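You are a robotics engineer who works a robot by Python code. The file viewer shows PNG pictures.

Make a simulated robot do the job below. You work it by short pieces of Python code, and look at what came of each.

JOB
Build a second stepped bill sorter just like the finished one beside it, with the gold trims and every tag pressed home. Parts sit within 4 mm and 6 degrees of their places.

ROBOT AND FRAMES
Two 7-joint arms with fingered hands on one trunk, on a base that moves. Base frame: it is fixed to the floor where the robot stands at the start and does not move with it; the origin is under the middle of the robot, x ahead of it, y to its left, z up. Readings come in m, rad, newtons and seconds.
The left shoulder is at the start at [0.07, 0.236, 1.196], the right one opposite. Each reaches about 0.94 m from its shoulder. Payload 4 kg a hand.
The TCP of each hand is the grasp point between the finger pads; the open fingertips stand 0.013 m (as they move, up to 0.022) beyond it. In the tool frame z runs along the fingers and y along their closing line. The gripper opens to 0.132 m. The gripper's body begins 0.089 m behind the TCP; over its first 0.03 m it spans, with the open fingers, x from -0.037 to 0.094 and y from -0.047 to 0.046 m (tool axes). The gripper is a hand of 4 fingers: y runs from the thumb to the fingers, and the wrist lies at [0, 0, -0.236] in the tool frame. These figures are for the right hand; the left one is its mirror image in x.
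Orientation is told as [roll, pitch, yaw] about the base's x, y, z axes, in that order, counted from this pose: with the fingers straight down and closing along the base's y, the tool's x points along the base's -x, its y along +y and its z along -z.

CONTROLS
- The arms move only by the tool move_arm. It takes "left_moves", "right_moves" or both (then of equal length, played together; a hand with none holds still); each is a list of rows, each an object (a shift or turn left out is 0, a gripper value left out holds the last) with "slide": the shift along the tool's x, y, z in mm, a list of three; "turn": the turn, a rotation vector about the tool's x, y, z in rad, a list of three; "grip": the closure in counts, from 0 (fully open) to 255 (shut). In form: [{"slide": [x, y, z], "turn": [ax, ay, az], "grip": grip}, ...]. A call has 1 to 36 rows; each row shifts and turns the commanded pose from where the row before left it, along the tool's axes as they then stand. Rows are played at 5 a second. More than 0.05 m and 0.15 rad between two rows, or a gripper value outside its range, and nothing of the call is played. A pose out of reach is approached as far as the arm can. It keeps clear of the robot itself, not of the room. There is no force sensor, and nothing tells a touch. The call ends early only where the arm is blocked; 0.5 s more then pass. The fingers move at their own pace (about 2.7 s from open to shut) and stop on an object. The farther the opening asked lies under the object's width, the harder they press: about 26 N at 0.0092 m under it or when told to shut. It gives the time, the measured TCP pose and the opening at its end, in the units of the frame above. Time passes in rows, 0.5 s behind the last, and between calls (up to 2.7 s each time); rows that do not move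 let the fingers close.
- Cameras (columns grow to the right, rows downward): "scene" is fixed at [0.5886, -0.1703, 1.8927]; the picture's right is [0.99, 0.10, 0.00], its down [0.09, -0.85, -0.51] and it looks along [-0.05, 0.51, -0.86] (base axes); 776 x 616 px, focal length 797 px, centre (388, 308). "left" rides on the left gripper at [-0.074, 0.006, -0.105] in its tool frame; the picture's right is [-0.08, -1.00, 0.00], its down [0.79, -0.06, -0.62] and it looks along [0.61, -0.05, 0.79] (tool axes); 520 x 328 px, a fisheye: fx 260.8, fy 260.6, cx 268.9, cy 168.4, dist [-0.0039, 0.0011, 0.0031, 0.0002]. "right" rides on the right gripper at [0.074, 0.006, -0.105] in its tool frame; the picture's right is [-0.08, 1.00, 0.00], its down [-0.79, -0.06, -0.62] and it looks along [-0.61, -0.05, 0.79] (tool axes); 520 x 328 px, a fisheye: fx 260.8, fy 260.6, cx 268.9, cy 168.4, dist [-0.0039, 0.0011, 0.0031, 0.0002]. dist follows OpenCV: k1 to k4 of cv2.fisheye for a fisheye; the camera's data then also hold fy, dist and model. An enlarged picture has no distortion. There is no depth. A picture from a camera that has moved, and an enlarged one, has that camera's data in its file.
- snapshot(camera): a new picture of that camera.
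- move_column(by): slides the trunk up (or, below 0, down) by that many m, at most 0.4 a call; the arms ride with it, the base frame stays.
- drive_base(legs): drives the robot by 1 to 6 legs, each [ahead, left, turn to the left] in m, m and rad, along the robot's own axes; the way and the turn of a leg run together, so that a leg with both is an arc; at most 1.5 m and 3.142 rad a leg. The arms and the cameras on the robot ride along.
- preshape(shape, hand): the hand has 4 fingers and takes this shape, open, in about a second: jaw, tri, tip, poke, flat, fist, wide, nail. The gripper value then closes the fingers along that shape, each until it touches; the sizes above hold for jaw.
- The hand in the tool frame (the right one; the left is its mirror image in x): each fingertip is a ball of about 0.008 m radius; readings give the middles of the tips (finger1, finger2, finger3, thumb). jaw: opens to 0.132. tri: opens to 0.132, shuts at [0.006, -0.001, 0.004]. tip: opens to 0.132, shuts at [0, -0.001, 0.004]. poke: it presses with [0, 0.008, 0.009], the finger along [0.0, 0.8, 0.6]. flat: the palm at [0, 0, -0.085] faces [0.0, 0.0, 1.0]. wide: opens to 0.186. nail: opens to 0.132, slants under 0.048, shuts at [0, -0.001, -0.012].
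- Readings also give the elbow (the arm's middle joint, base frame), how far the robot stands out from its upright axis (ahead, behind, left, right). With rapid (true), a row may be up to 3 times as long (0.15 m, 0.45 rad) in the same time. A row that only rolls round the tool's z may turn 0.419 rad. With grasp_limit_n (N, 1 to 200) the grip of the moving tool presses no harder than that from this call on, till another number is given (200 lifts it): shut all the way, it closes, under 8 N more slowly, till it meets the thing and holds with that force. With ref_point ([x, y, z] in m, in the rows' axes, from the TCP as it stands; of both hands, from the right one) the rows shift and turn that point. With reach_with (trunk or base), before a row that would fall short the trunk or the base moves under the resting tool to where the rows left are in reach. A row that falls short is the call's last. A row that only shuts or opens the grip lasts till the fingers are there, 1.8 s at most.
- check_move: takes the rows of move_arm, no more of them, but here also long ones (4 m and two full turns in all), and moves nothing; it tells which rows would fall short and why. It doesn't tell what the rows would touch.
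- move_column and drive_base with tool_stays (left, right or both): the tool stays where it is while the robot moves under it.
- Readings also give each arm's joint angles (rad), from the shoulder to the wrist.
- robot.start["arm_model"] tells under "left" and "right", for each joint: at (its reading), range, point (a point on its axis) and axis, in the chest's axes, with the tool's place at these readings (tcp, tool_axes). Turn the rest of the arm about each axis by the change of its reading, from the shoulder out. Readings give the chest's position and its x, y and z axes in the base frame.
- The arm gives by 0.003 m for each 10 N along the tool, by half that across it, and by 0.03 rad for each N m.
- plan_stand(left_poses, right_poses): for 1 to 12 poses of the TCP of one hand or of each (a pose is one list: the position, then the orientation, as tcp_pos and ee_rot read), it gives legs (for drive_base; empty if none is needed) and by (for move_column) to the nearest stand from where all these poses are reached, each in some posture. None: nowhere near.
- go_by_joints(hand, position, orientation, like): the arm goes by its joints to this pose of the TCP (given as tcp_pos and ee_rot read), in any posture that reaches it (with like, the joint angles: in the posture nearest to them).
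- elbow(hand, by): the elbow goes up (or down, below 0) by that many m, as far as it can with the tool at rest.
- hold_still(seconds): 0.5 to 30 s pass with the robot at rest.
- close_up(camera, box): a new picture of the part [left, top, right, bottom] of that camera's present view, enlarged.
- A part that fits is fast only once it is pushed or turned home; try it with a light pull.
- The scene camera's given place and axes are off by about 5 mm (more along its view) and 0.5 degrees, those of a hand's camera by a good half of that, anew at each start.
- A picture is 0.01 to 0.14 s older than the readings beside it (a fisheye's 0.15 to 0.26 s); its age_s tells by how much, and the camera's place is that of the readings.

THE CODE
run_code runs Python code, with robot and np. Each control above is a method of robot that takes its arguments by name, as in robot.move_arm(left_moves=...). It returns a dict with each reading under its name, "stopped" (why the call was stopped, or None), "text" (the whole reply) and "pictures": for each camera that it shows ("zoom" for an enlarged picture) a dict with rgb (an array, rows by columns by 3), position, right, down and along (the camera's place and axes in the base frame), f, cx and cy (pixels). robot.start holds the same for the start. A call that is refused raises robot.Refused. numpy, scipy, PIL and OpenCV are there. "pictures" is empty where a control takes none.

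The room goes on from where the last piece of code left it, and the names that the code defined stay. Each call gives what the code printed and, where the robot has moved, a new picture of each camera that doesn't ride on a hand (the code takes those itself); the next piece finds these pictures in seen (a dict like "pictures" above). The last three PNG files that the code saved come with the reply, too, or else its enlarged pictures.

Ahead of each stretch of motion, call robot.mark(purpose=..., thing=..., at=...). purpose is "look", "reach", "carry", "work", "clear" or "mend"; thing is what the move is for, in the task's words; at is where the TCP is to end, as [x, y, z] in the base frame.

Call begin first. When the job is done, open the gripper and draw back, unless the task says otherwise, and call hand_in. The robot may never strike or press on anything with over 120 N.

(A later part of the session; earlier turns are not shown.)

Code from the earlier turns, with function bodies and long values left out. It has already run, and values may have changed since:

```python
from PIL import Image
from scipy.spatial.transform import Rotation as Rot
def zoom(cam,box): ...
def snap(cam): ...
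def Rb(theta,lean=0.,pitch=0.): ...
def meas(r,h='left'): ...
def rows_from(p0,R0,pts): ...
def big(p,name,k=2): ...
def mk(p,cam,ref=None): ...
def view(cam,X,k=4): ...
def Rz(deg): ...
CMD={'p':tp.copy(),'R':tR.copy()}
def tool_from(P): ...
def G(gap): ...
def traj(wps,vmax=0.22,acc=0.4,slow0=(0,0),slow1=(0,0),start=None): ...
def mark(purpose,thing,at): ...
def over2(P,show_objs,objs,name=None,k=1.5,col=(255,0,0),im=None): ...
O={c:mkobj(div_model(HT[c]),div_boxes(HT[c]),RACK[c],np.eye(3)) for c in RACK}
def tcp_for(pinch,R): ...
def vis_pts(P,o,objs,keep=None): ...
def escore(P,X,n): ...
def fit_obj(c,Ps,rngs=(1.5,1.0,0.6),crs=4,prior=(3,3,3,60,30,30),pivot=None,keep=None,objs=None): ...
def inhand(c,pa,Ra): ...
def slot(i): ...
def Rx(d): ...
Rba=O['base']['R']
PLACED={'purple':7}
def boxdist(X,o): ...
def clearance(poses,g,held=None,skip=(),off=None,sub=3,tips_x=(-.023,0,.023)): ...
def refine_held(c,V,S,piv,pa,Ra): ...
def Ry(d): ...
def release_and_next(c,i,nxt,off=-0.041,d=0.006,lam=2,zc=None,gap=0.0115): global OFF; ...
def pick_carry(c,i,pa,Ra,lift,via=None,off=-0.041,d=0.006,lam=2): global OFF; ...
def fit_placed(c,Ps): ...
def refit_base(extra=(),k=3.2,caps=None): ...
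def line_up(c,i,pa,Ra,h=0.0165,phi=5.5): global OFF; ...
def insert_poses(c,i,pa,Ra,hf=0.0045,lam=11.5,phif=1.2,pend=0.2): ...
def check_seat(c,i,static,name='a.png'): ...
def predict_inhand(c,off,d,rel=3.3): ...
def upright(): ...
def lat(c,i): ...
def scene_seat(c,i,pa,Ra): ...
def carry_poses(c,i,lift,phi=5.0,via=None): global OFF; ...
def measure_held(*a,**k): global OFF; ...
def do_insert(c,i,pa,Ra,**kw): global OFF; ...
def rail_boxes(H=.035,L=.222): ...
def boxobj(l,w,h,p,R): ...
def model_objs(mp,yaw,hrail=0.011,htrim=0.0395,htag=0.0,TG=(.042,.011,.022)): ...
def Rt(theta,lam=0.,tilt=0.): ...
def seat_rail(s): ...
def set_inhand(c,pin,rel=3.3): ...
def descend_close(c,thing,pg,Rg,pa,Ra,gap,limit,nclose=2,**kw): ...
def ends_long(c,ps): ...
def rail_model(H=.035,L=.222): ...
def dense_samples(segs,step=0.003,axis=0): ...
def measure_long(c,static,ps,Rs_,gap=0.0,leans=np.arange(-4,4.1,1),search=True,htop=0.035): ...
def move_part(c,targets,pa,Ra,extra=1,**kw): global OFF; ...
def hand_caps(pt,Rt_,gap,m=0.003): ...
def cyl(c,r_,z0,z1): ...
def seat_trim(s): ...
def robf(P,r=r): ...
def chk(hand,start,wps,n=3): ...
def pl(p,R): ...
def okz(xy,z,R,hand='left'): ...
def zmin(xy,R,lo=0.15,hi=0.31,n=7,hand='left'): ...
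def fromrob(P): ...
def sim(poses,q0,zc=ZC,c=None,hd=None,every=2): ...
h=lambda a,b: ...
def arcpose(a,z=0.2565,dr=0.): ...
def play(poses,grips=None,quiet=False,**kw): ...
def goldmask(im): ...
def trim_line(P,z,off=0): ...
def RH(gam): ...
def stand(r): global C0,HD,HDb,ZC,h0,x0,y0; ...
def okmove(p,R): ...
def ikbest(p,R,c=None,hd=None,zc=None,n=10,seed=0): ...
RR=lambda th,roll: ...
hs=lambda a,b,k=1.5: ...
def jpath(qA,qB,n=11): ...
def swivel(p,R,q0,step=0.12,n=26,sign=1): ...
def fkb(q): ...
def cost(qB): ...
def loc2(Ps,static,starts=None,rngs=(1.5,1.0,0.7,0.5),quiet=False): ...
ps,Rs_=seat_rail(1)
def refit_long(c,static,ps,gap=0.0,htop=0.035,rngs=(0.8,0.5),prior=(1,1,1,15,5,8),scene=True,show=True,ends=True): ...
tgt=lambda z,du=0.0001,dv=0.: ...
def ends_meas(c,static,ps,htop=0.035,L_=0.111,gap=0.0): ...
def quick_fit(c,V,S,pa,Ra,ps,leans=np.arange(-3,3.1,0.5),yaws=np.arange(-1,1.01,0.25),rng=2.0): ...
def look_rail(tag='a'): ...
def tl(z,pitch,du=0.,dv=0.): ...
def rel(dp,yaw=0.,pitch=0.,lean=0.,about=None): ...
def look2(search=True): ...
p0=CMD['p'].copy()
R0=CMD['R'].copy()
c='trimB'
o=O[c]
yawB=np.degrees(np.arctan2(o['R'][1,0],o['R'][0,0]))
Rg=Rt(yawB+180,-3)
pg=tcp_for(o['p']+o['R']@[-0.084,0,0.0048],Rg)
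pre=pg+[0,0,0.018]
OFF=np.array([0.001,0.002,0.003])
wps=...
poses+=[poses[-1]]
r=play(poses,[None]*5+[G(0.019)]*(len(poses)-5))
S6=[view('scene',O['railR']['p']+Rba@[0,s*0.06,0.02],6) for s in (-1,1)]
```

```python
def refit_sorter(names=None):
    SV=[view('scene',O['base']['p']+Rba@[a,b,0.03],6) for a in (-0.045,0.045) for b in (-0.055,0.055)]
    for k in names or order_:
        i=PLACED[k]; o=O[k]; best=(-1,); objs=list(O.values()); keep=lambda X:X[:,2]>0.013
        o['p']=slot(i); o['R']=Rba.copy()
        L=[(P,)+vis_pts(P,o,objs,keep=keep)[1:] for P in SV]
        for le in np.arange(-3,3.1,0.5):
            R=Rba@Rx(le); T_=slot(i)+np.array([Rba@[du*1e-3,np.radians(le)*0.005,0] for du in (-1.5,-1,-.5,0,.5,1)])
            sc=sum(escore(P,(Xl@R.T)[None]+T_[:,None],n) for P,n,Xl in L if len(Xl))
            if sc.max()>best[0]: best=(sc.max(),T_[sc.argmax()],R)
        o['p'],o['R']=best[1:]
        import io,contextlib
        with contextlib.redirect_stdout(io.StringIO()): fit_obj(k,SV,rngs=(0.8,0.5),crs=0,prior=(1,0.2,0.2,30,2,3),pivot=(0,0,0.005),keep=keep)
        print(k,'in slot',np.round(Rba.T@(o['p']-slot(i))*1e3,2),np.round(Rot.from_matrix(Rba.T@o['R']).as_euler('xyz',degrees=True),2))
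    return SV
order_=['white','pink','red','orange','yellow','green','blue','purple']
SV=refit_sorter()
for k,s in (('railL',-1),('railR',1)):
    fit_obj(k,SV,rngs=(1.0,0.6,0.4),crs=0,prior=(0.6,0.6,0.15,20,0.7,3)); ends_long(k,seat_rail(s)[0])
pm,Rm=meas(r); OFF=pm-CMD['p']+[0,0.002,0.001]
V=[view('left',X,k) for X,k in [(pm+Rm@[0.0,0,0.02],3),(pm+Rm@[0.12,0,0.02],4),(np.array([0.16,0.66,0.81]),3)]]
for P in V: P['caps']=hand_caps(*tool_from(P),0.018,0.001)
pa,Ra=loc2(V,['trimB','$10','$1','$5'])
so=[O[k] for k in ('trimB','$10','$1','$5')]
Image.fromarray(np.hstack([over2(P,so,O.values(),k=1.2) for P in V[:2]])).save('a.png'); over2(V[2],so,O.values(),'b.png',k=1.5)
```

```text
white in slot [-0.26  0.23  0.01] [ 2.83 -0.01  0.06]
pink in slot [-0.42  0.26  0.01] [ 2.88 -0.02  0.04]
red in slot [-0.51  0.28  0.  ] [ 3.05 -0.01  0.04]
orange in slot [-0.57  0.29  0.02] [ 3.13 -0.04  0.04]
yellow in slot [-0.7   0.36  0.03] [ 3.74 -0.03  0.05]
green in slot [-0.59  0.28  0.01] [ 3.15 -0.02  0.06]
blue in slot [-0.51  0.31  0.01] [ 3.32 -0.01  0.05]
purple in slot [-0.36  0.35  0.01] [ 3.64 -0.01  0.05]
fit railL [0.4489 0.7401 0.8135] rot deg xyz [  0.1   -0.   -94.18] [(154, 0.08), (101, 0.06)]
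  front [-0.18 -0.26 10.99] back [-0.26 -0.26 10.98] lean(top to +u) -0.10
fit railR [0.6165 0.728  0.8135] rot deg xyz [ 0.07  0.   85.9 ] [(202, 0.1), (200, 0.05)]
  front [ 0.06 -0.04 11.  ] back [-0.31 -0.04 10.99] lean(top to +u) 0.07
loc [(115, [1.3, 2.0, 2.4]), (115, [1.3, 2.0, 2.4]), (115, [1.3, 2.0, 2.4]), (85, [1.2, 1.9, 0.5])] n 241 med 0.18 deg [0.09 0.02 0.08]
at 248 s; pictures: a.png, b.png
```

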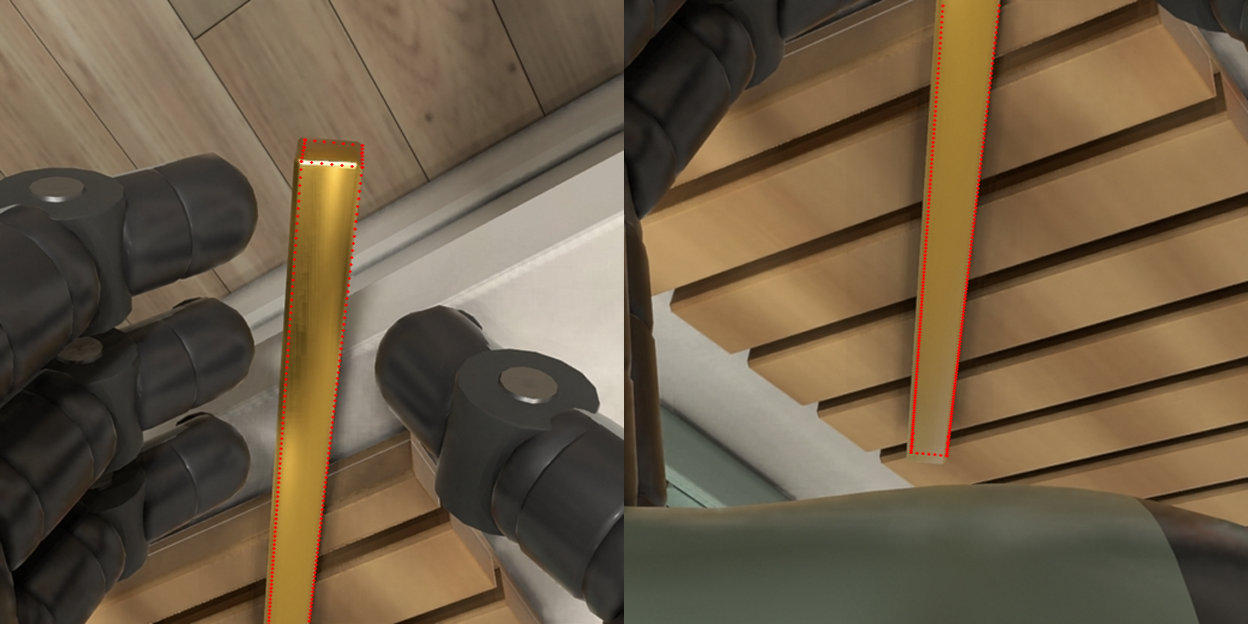

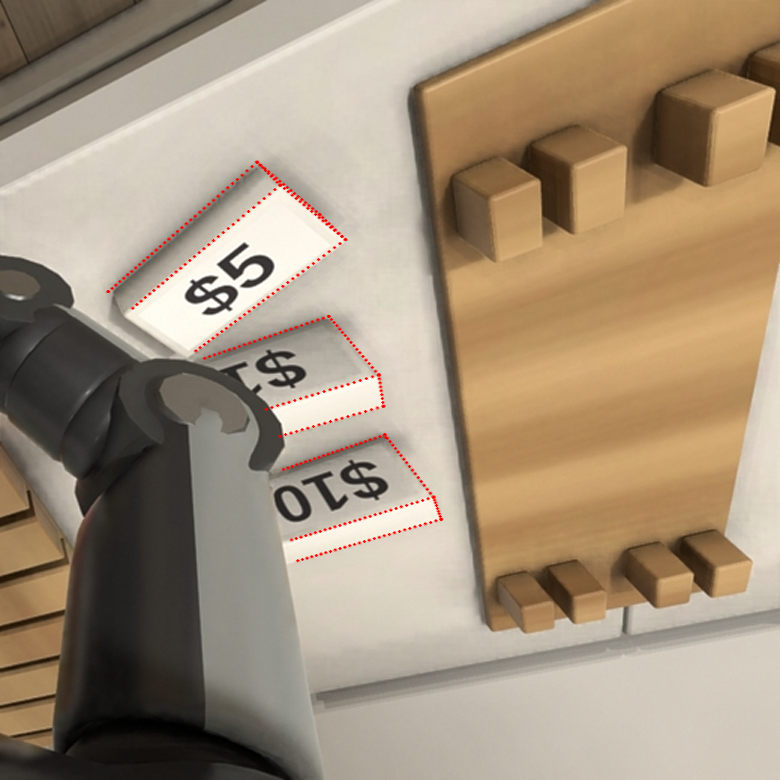

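```python
import copy
up=[dict(O[k],p=slot(PLACED[k]),R=Rba.copy()) for k in order_]
P=view('scene',O['base']['p']+Rba@[-0.05,0.06,0.04],6)
im=over2(P,up,O.values(),k=1.6,col=(255,255,255)); over2(P,[O[k] for k in order_+['railL']],O.values(),'a.png',k=1.6,im=im)
P=view('scene',O['base']['p']+Rba@[-0.05,-0.07,0.03],6)
im=over2(P,up,O.values(),k=1.6,col=(255,255,255)); over2(P,[O[k] for k in order_+['railL']],O.values(),'b.png',k=1.6,im=im)
```

```text
at 248 s; pictures: a.png, b.png
```

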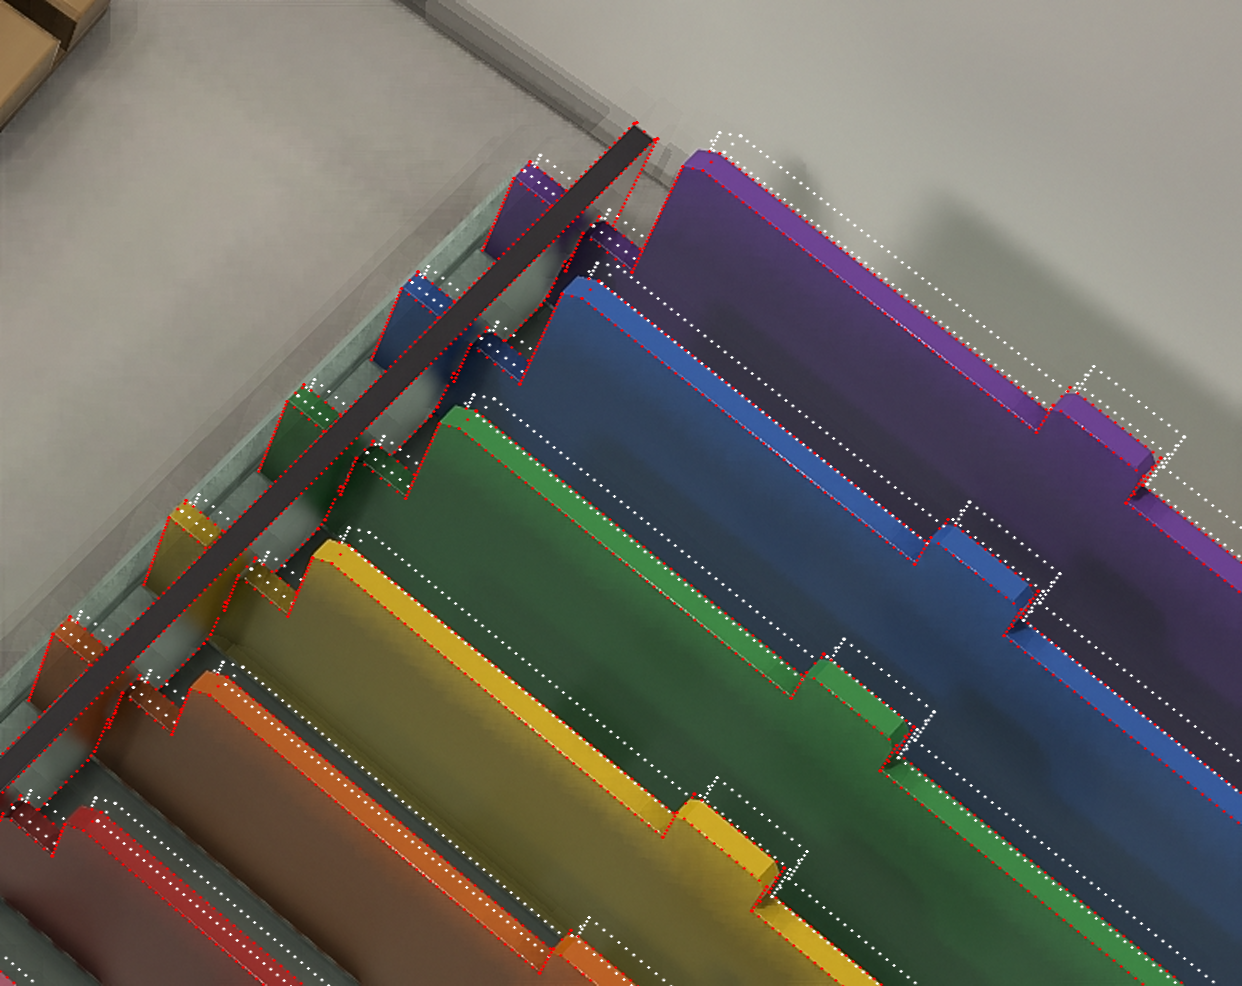

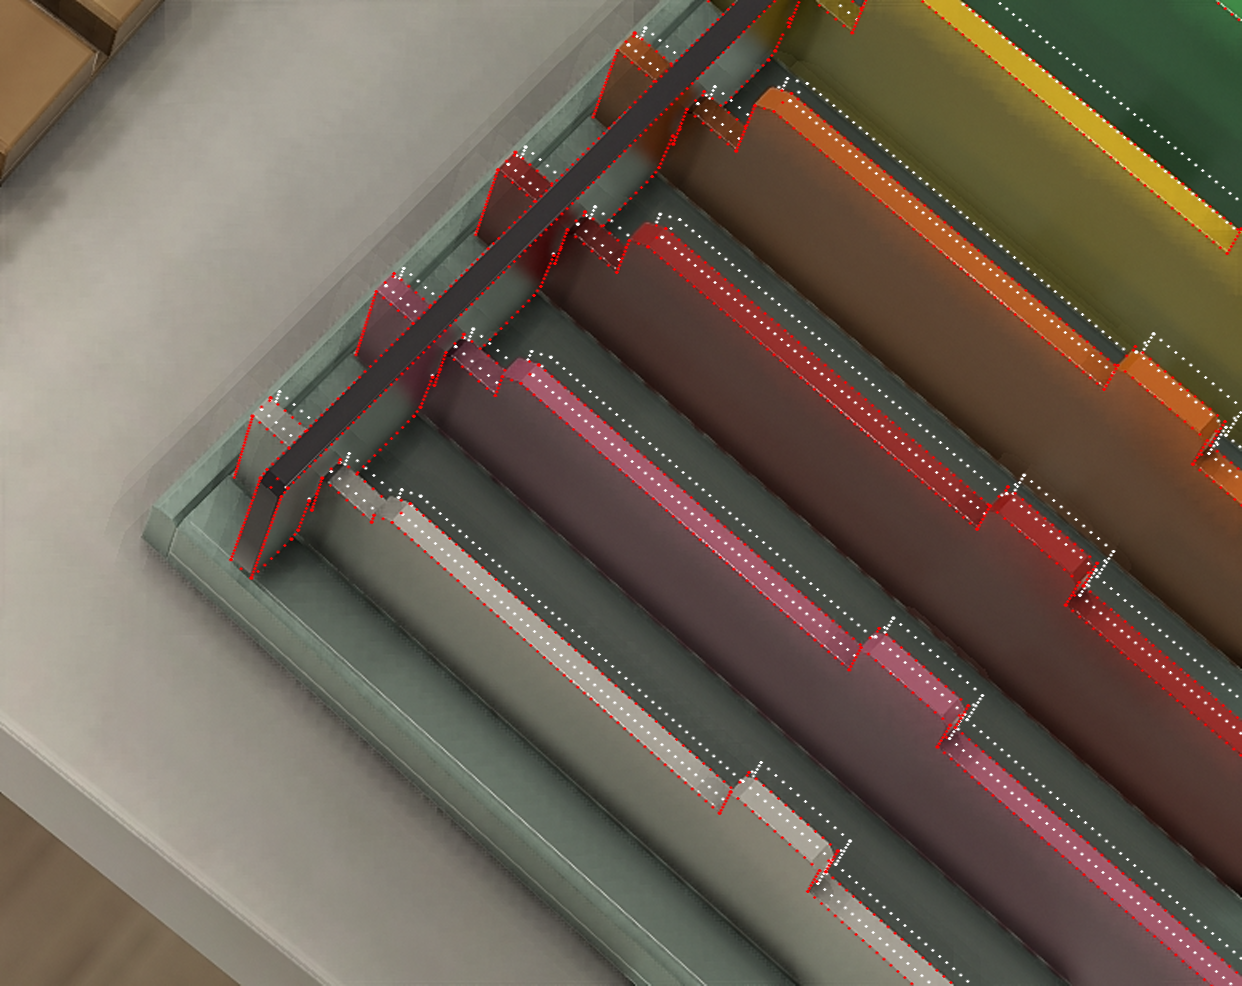

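```python
o=O[c]
pg=tcp_for(o['p']+o['R']@[-0.0835,0.0002,0.0050],Rg)
r=descend_close(c,'gold trim',pg,Rg,pa,Ra,0.018,15,nclose=2); print(r['left_fingertips'])
OFF=pa-(pre-np.array([0.001,0.002,0.003]))
V=[view('left',X,k) for X,k in [(pg+Rg@[0.0,0,0.0],3),(pg+Rg@[0.1,0,0.0],4),(np.array([0.16,0.66,0.81]),3)]]
for P in V: P['caps']=hand_caps(*tool_from(P),0.006,0.001)
pa,Ra=loc2(V,['$10','$1','$5'])
S=[view('scene',o['p']+o['R']@[0.05,0,0],6)]; S[0]['caps']=hand_caps(pa,Ra,0.006,0.003)
fit_obj(c,V[:2]+S,rngs=(1.5,1.0,0.6),crs=0,prior=(2,2,0.7,20,5,20)); o['piv']=np.array([-0.084,0,0.005]); inhand(c,pa,Ra)
Image.fromarray(np.hstack([over2(P,so,O.values(),k=1.2) for P in V[:2]])).save('a.png'); over2(S[0],[o],O.values(),'b.png',k=1)
```

```text
grasp clearance {}
t 250.0 stop None tcp [0.2298 0.5716 0.8197] dev mm [ 0.6 -1.6  0.6] rot dev deg [ 0.11 -0.04  0.16] gap 0.0031 q [ 1.59  1.39 -2.14  1.9  -1.03 -0.12  0.2 ]
[[-0.0228, 0.0055, 0.0034], [0.0007, 0.0073, 0.0036], [0.0231, 0.006, 0.0019], [0.0006, -0.0047, 0.001]]
loc [(72, [2.5, 1.7, 2.7]), (72, [2.5, 1.8, 2.6]), (72, [2.5, 1.8, 2.6]), (37, [1.5, 4.1, -0.6])] n 183 med 0.22 deg [ 0.23 -0.03  0.11]
fit trimB [0.2812 0.6417 0.8119] rot deg xyz [ 0.11  0.02 52.79] [(28, 0.05), (18, 0.01), (19, 0.24)]
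pinch in part [-83.1  -0.9   5.4] rel rot [ 1.69  2.57 -0.75]
at 250 s; pictures: scene, a.png, b.png
```

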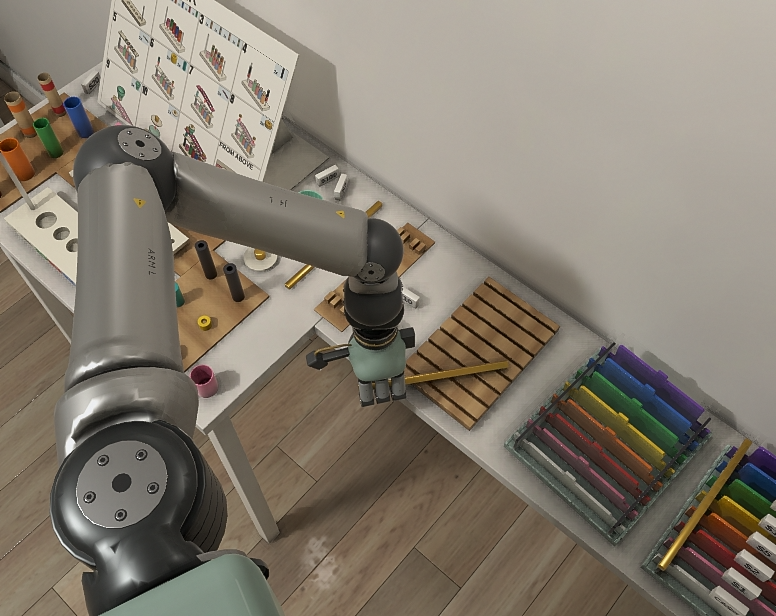

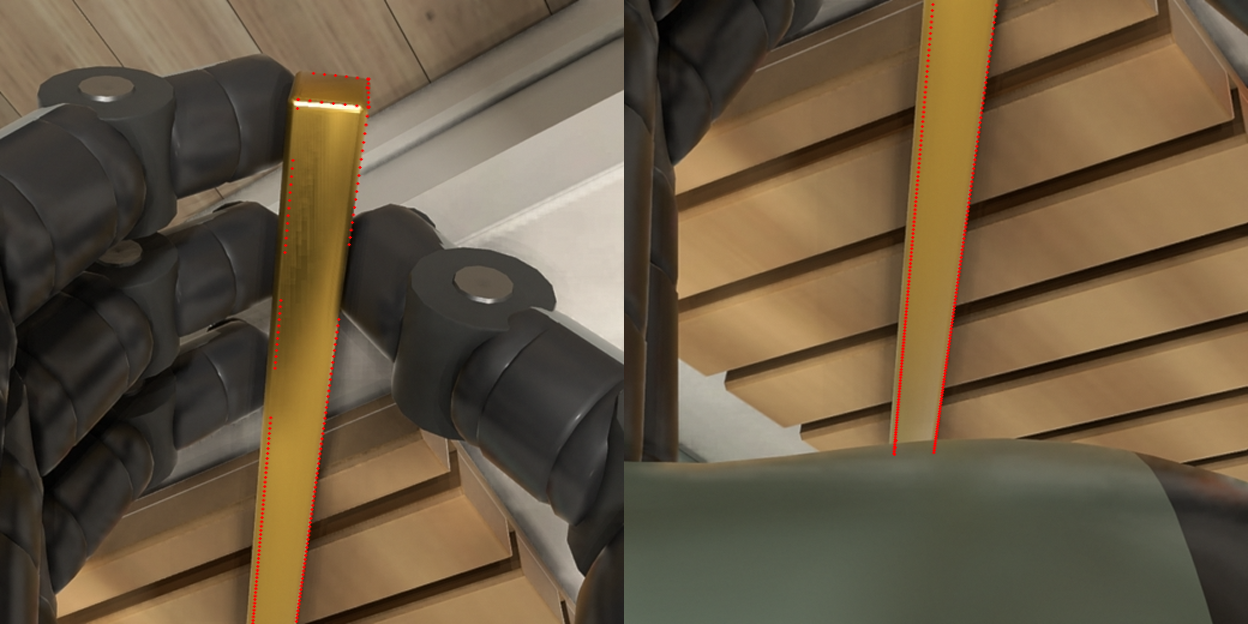

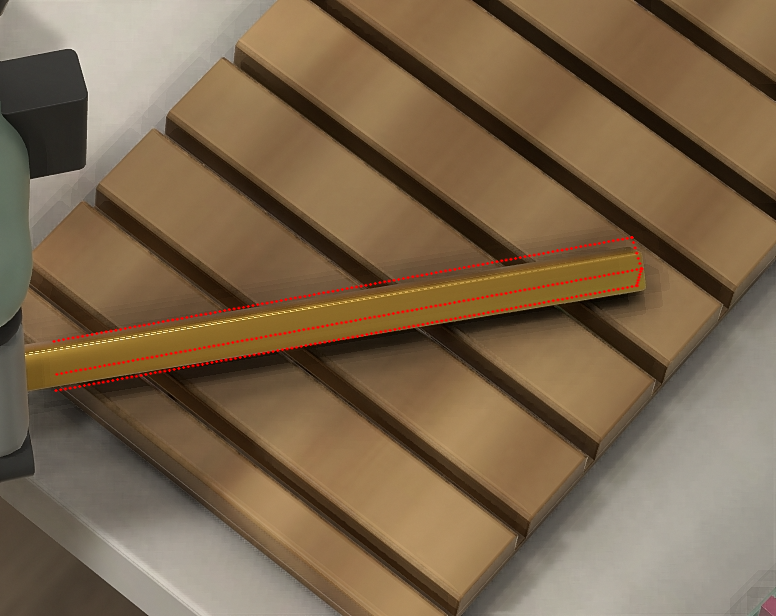

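```python
s=robot.snapshot(camera='left'); print({k:v for k,v in s.items() if k in('time','left_fingertips','left_finger_gap')})
big(view('left',pg,3),'a.png'); big(view('scene',pg+[0.02,0.02,0],6),'b.png',1)
```

```text
{}
at 250 s; pictures: a.png, b.png
```

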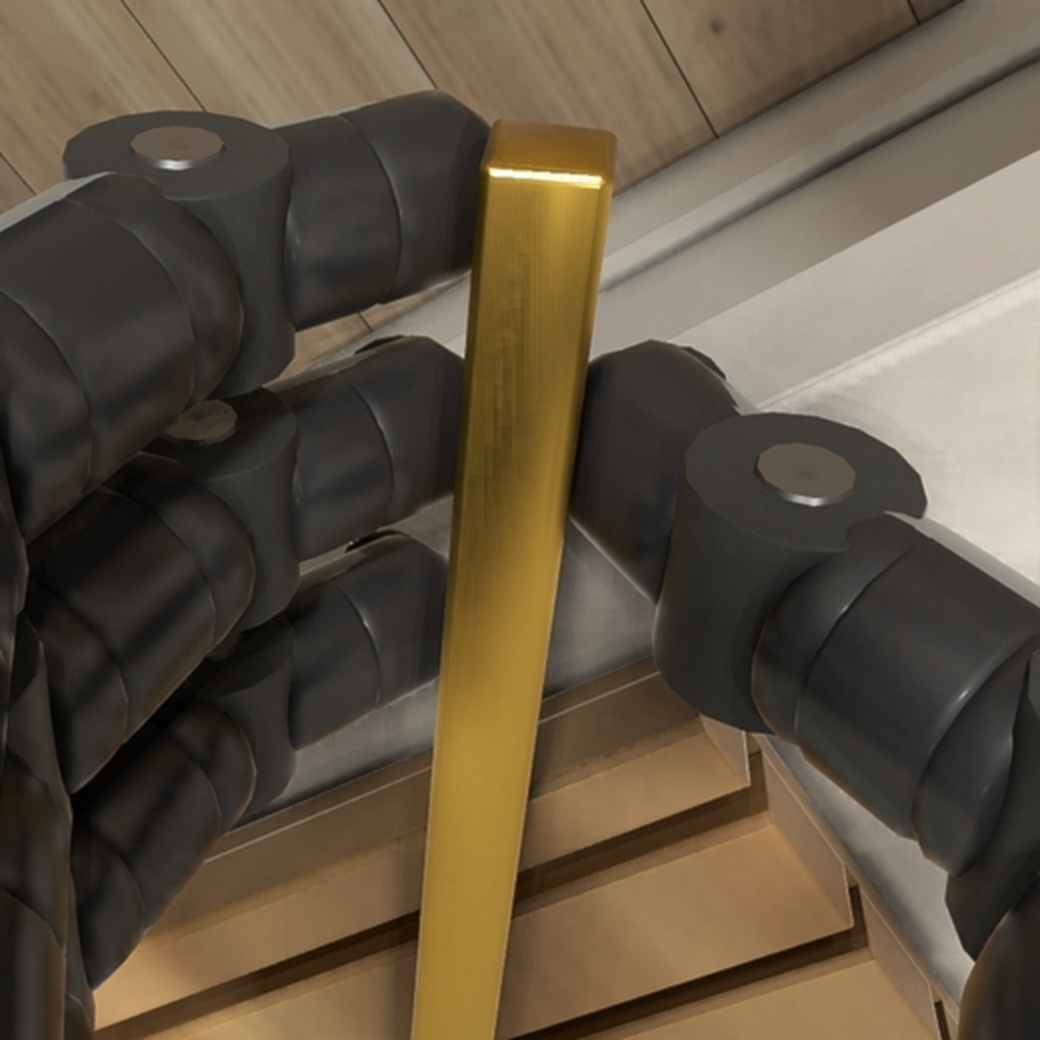

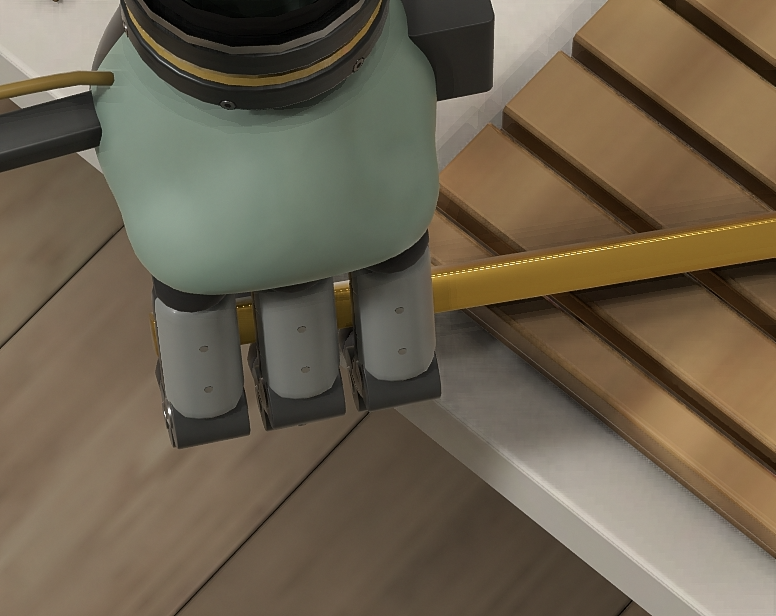

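```python
r=robot.hold_still(seconds=0.5); print(r['left_fingertips'],r['left_finger_gap'],meas(r)[0])
big(view('left',pg,3),'a.png'); big(view('scene',pg+[0.04,0.06,0],5),'b.png',1)
```

```text
[[-0.0225, 0.0019, 0.0015], [-0.0003, 0.0095, 0.0052], [0.0234, 0.0043, 0.0019], [-0.0003, -0.0028, 0.0005]] 0.0013 [0.2298 0.5715 0.8197]
at 250 s; pictures: scene, a.png, b.png
```

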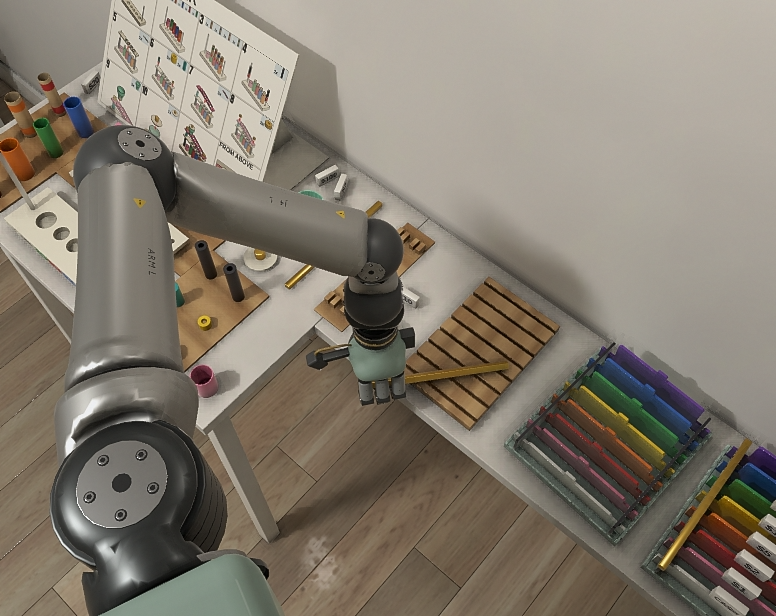

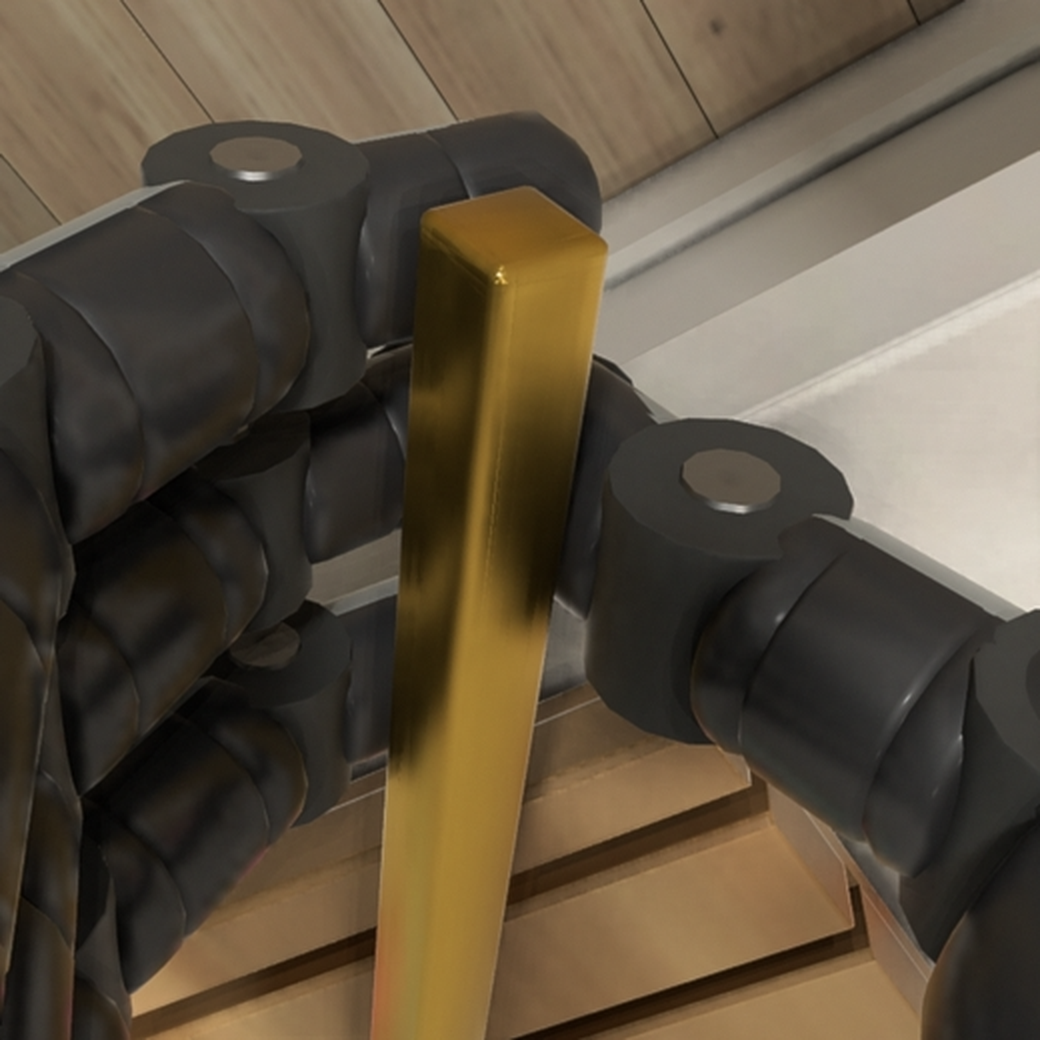

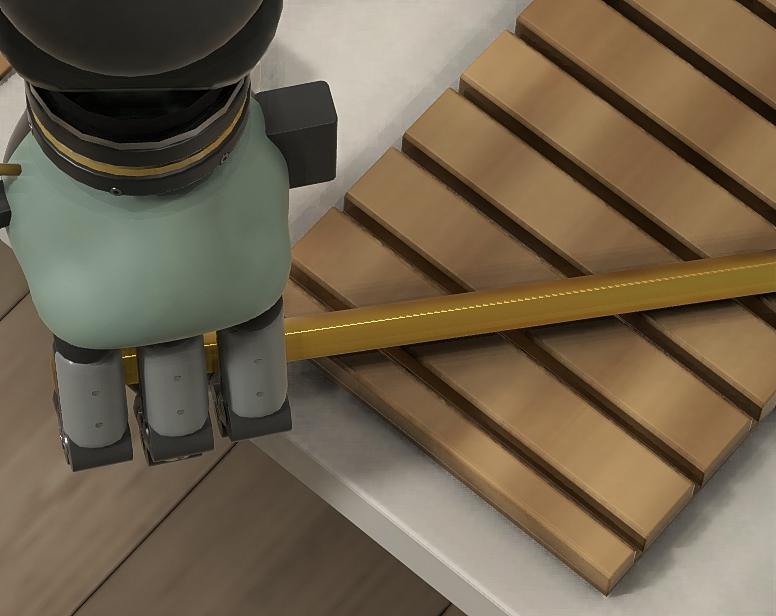

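```python
import inspect
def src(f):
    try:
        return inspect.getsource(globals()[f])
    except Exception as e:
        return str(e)
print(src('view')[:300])
from PIL import Image
S=snap('scene'); V=snap('left')
print(type(S), S.keys())
Image.fromarray(V['rgb']).resize((1040,656),Image.LANCZOS).save('a.png')
Z=view('scene',np.array([0.235,0.58,0.82]),6)
print(type(Z))
Image.fromarray(Z['rgb']).save('b.png')
Image.fromarray(S['rgb']).save('c.png')
```

```text
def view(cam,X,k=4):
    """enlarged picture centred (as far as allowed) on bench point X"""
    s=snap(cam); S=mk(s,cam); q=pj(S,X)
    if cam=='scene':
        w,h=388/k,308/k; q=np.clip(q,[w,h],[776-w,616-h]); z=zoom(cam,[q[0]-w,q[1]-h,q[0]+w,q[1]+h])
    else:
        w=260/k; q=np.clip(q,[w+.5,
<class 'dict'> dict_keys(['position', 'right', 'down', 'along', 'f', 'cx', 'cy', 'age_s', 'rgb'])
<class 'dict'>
at 250 s; pictures: a.png, b.png, c.png
```

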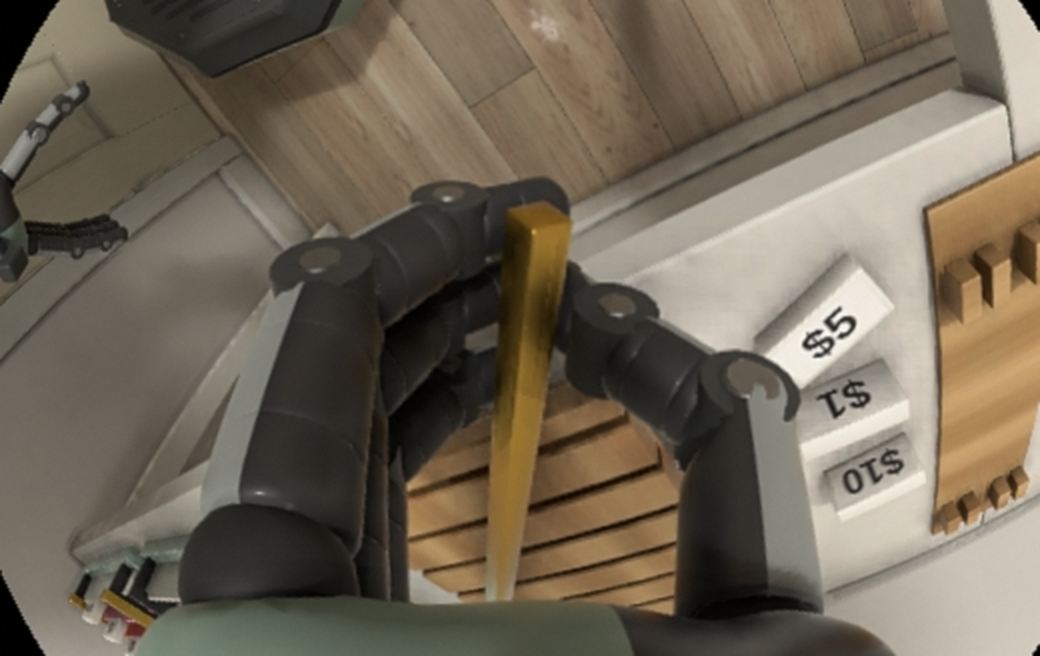

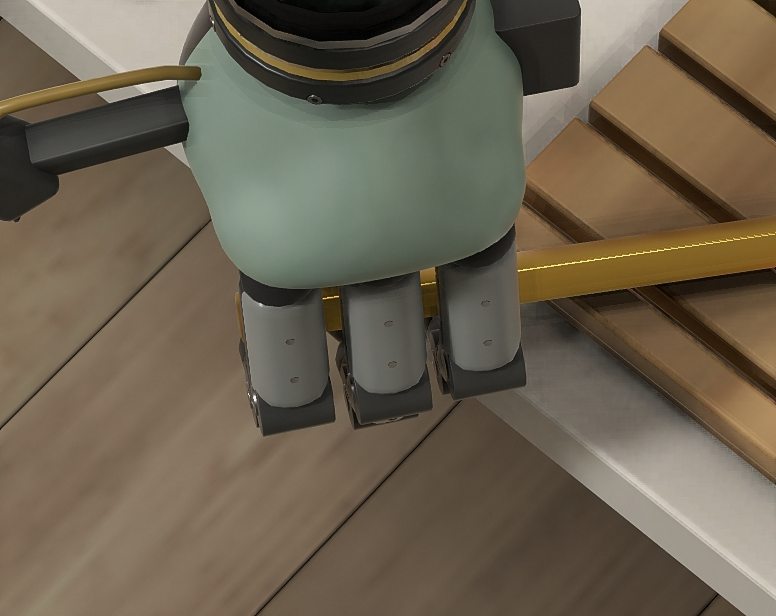

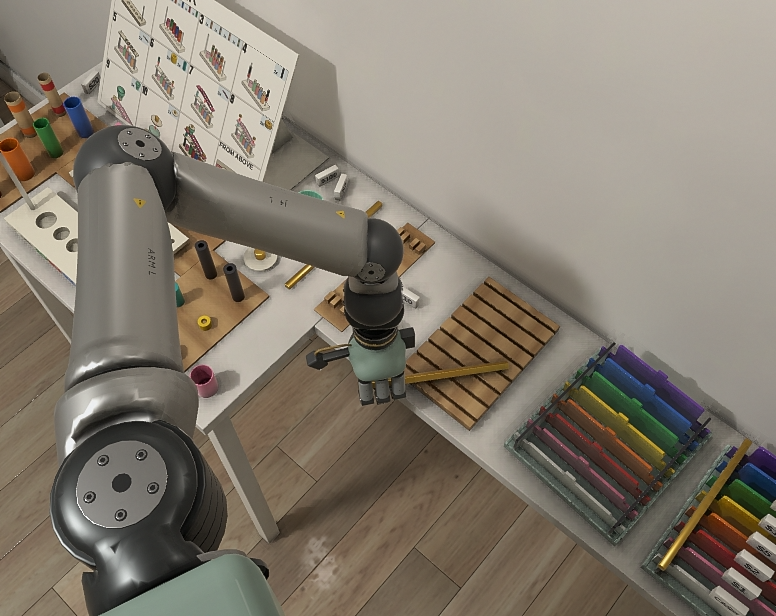

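```python
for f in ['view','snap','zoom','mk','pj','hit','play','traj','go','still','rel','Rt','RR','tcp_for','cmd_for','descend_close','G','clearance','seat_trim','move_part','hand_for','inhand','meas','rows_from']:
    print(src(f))
Z1=zoom('left',[235,85,305,155]); Image.fromarray(Z1['rgb']).save('a.png')
Z2=view('scene',np.array([0.34,0.72,0.815]),8); Image.fromarray(Z2['rgb']).save('b.png')
```

```text
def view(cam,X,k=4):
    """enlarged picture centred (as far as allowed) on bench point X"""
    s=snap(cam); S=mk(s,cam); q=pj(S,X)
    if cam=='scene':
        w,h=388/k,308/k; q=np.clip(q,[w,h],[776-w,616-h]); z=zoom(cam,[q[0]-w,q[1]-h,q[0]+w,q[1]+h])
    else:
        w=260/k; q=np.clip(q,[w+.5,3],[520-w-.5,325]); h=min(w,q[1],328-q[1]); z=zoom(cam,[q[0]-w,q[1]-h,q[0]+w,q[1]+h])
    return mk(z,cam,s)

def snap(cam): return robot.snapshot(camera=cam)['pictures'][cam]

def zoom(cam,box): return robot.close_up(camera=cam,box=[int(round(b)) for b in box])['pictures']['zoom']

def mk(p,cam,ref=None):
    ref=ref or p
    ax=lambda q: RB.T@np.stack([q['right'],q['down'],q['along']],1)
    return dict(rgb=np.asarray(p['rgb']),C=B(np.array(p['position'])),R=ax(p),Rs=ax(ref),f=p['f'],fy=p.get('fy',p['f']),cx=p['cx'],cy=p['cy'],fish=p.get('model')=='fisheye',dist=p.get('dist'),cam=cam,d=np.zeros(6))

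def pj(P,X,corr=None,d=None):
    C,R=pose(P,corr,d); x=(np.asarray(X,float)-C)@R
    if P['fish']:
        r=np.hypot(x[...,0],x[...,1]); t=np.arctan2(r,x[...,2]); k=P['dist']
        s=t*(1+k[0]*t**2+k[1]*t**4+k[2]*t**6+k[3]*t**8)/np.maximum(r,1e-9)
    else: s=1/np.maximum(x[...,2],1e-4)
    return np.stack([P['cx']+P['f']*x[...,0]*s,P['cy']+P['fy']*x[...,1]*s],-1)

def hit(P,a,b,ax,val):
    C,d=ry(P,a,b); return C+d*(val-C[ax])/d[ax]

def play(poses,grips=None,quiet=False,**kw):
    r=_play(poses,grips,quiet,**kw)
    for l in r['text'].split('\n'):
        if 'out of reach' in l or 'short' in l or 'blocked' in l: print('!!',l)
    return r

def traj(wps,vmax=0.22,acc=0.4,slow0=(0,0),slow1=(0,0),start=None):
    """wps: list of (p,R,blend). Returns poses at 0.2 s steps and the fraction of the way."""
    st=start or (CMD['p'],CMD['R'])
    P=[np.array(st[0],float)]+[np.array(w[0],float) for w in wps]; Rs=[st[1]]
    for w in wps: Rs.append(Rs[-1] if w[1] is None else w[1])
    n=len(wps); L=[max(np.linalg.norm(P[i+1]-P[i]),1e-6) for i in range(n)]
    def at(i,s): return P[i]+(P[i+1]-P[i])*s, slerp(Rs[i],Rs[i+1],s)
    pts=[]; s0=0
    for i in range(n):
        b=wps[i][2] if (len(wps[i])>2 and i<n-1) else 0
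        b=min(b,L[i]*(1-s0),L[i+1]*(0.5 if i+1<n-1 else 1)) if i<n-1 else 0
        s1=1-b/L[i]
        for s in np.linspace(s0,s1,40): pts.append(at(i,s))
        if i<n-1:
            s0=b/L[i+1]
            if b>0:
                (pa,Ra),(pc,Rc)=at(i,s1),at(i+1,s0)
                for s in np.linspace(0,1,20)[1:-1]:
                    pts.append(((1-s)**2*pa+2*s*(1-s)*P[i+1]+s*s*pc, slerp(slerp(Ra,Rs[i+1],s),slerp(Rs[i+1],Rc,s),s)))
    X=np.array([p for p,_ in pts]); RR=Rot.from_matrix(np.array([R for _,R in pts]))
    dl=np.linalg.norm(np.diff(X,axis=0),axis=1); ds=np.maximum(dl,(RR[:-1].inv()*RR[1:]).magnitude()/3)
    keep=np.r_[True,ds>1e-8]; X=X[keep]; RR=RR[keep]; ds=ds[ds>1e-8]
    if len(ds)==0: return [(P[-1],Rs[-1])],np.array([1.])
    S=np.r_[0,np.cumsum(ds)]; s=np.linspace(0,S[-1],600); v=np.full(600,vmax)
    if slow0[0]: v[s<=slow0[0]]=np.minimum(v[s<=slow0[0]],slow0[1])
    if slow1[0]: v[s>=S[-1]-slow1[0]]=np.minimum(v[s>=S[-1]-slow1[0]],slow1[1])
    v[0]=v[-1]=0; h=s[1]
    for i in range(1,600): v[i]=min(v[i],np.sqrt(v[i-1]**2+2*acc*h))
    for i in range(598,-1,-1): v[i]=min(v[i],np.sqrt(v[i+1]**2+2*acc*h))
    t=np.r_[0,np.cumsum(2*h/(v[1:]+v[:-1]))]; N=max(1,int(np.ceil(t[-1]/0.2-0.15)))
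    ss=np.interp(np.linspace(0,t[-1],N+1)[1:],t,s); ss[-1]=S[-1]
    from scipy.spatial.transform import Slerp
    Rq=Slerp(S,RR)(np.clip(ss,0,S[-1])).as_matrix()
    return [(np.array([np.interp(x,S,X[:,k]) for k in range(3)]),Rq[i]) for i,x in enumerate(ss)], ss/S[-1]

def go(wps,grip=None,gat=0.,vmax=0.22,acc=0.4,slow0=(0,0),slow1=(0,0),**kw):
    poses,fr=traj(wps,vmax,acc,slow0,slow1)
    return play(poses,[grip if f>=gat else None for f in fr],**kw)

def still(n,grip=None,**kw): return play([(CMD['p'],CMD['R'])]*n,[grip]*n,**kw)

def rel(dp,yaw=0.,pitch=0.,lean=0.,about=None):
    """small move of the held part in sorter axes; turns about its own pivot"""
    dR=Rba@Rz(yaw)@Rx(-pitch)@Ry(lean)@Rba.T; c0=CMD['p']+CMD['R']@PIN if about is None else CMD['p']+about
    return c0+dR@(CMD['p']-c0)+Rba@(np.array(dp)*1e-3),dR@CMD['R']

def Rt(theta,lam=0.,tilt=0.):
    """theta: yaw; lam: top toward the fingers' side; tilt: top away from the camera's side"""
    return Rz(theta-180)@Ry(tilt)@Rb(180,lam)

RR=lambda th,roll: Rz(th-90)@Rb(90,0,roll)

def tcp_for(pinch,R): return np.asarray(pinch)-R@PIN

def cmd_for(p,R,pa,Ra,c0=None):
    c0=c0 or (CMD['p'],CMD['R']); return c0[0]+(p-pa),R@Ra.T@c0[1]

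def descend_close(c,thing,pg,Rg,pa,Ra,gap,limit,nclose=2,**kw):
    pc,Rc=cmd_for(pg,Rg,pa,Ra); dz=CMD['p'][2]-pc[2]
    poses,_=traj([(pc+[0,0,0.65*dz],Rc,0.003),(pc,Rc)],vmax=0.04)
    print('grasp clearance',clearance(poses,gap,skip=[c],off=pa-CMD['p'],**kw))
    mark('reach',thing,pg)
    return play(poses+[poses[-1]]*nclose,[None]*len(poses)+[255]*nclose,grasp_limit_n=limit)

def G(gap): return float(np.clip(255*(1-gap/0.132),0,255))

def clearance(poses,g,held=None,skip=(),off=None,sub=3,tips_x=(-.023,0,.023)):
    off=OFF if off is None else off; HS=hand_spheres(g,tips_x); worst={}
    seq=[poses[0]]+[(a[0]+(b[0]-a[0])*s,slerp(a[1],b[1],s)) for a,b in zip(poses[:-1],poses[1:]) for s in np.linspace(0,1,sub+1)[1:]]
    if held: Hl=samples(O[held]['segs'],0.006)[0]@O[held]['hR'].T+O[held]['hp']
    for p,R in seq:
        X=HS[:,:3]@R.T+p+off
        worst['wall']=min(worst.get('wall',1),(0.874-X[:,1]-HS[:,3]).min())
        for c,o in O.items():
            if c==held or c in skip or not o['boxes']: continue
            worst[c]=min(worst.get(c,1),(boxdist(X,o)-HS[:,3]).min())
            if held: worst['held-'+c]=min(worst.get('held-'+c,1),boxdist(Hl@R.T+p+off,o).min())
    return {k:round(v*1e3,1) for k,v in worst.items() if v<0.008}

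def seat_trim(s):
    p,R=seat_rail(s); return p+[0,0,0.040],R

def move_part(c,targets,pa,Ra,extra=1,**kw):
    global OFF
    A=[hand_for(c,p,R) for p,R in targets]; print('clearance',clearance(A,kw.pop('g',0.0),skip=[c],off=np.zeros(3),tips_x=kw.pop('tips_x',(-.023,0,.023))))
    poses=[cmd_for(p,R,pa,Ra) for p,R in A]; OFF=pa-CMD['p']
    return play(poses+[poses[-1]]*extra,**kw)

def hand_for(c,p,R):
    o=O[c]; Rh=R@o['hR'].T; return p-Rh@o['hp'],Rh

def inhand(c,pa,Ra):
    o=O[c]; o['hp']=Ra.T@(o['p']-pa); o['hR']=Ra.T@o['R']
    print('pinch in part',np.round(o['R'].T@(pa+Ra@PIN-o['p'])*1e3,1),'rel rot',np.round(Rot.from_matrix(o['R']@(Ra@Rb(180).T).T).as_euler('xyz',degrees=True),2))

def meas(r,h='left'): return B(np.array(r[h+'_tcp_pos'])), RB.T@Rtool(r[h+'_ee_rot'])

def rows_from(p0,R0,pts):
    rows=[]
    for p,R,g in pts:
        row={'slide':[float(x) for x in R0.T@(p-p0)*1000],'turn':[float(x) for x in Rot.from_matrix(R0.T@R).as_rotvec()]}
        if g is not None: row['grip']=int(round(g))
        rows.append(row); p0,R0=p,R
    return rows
at 250 s; pictures: a.png, b.png
```

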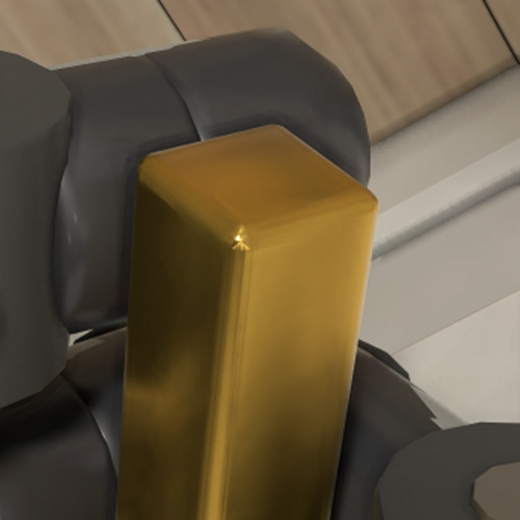

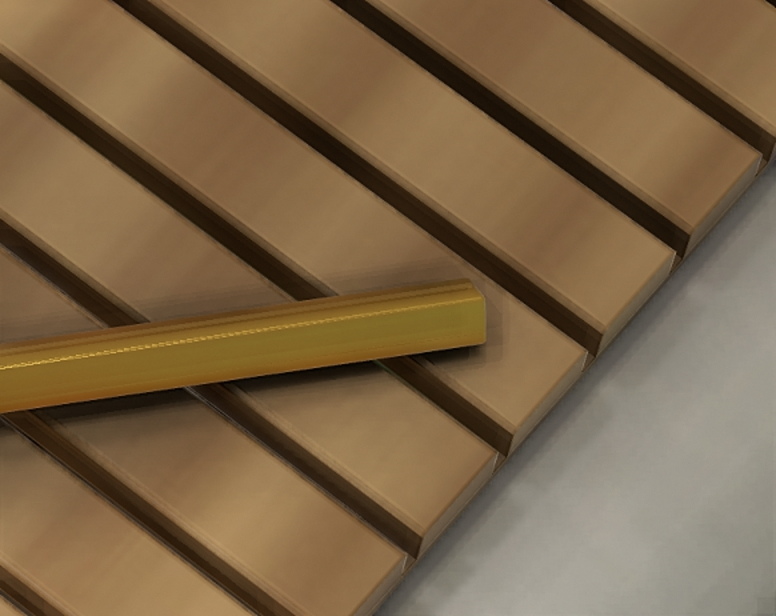

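```python
V=snap('left'); P1=mk(zoom('left',[240,90,298,148]),'left',V)
Image.fromarray(P1['rgb']).resize((1040,1040),Image.LANCZOS).save('a.png')
print(P1['f'],P1['cx'],P1['cy'],P1['rgb'].shape)
Sx=snap('scene'); P2=mk(zoom('scene',[470,345,534,396]),'scene',Sx)
Image.fromarray(P2['rgb']).save('b.png')
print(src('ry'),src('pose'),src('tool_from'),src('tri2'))
```

```text
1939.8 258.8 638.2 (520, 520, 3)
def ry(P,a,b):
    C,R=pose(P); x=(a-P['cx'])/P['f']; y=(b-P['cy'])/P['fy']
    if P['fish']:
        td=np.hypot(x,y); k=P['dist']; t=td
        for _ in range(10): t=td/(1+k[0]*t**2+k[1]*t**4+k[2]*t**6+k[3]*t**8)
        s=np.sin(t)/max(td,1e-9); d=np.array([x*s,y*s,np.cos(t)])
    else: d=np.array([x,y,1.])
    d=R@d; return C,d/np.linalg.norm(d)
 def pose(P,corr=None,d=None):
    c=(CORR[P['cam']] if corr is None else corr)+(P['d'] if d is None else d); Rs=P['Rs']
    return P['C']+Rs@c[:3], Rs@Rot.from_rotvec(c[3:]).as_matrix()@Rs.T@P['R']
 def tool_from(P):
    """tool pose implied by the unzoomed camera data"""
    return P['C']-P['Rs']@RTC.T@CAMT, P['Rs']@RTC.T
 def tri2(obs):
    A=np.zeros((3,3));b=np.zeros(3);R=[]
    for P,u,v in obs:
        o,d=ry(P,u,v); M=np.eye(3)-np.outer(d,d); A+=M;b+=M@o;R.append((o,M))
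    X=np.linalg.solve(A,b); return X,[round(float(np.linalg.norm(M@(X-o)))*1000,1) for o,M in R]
at 250 s; pictures: a.png, b.png
```

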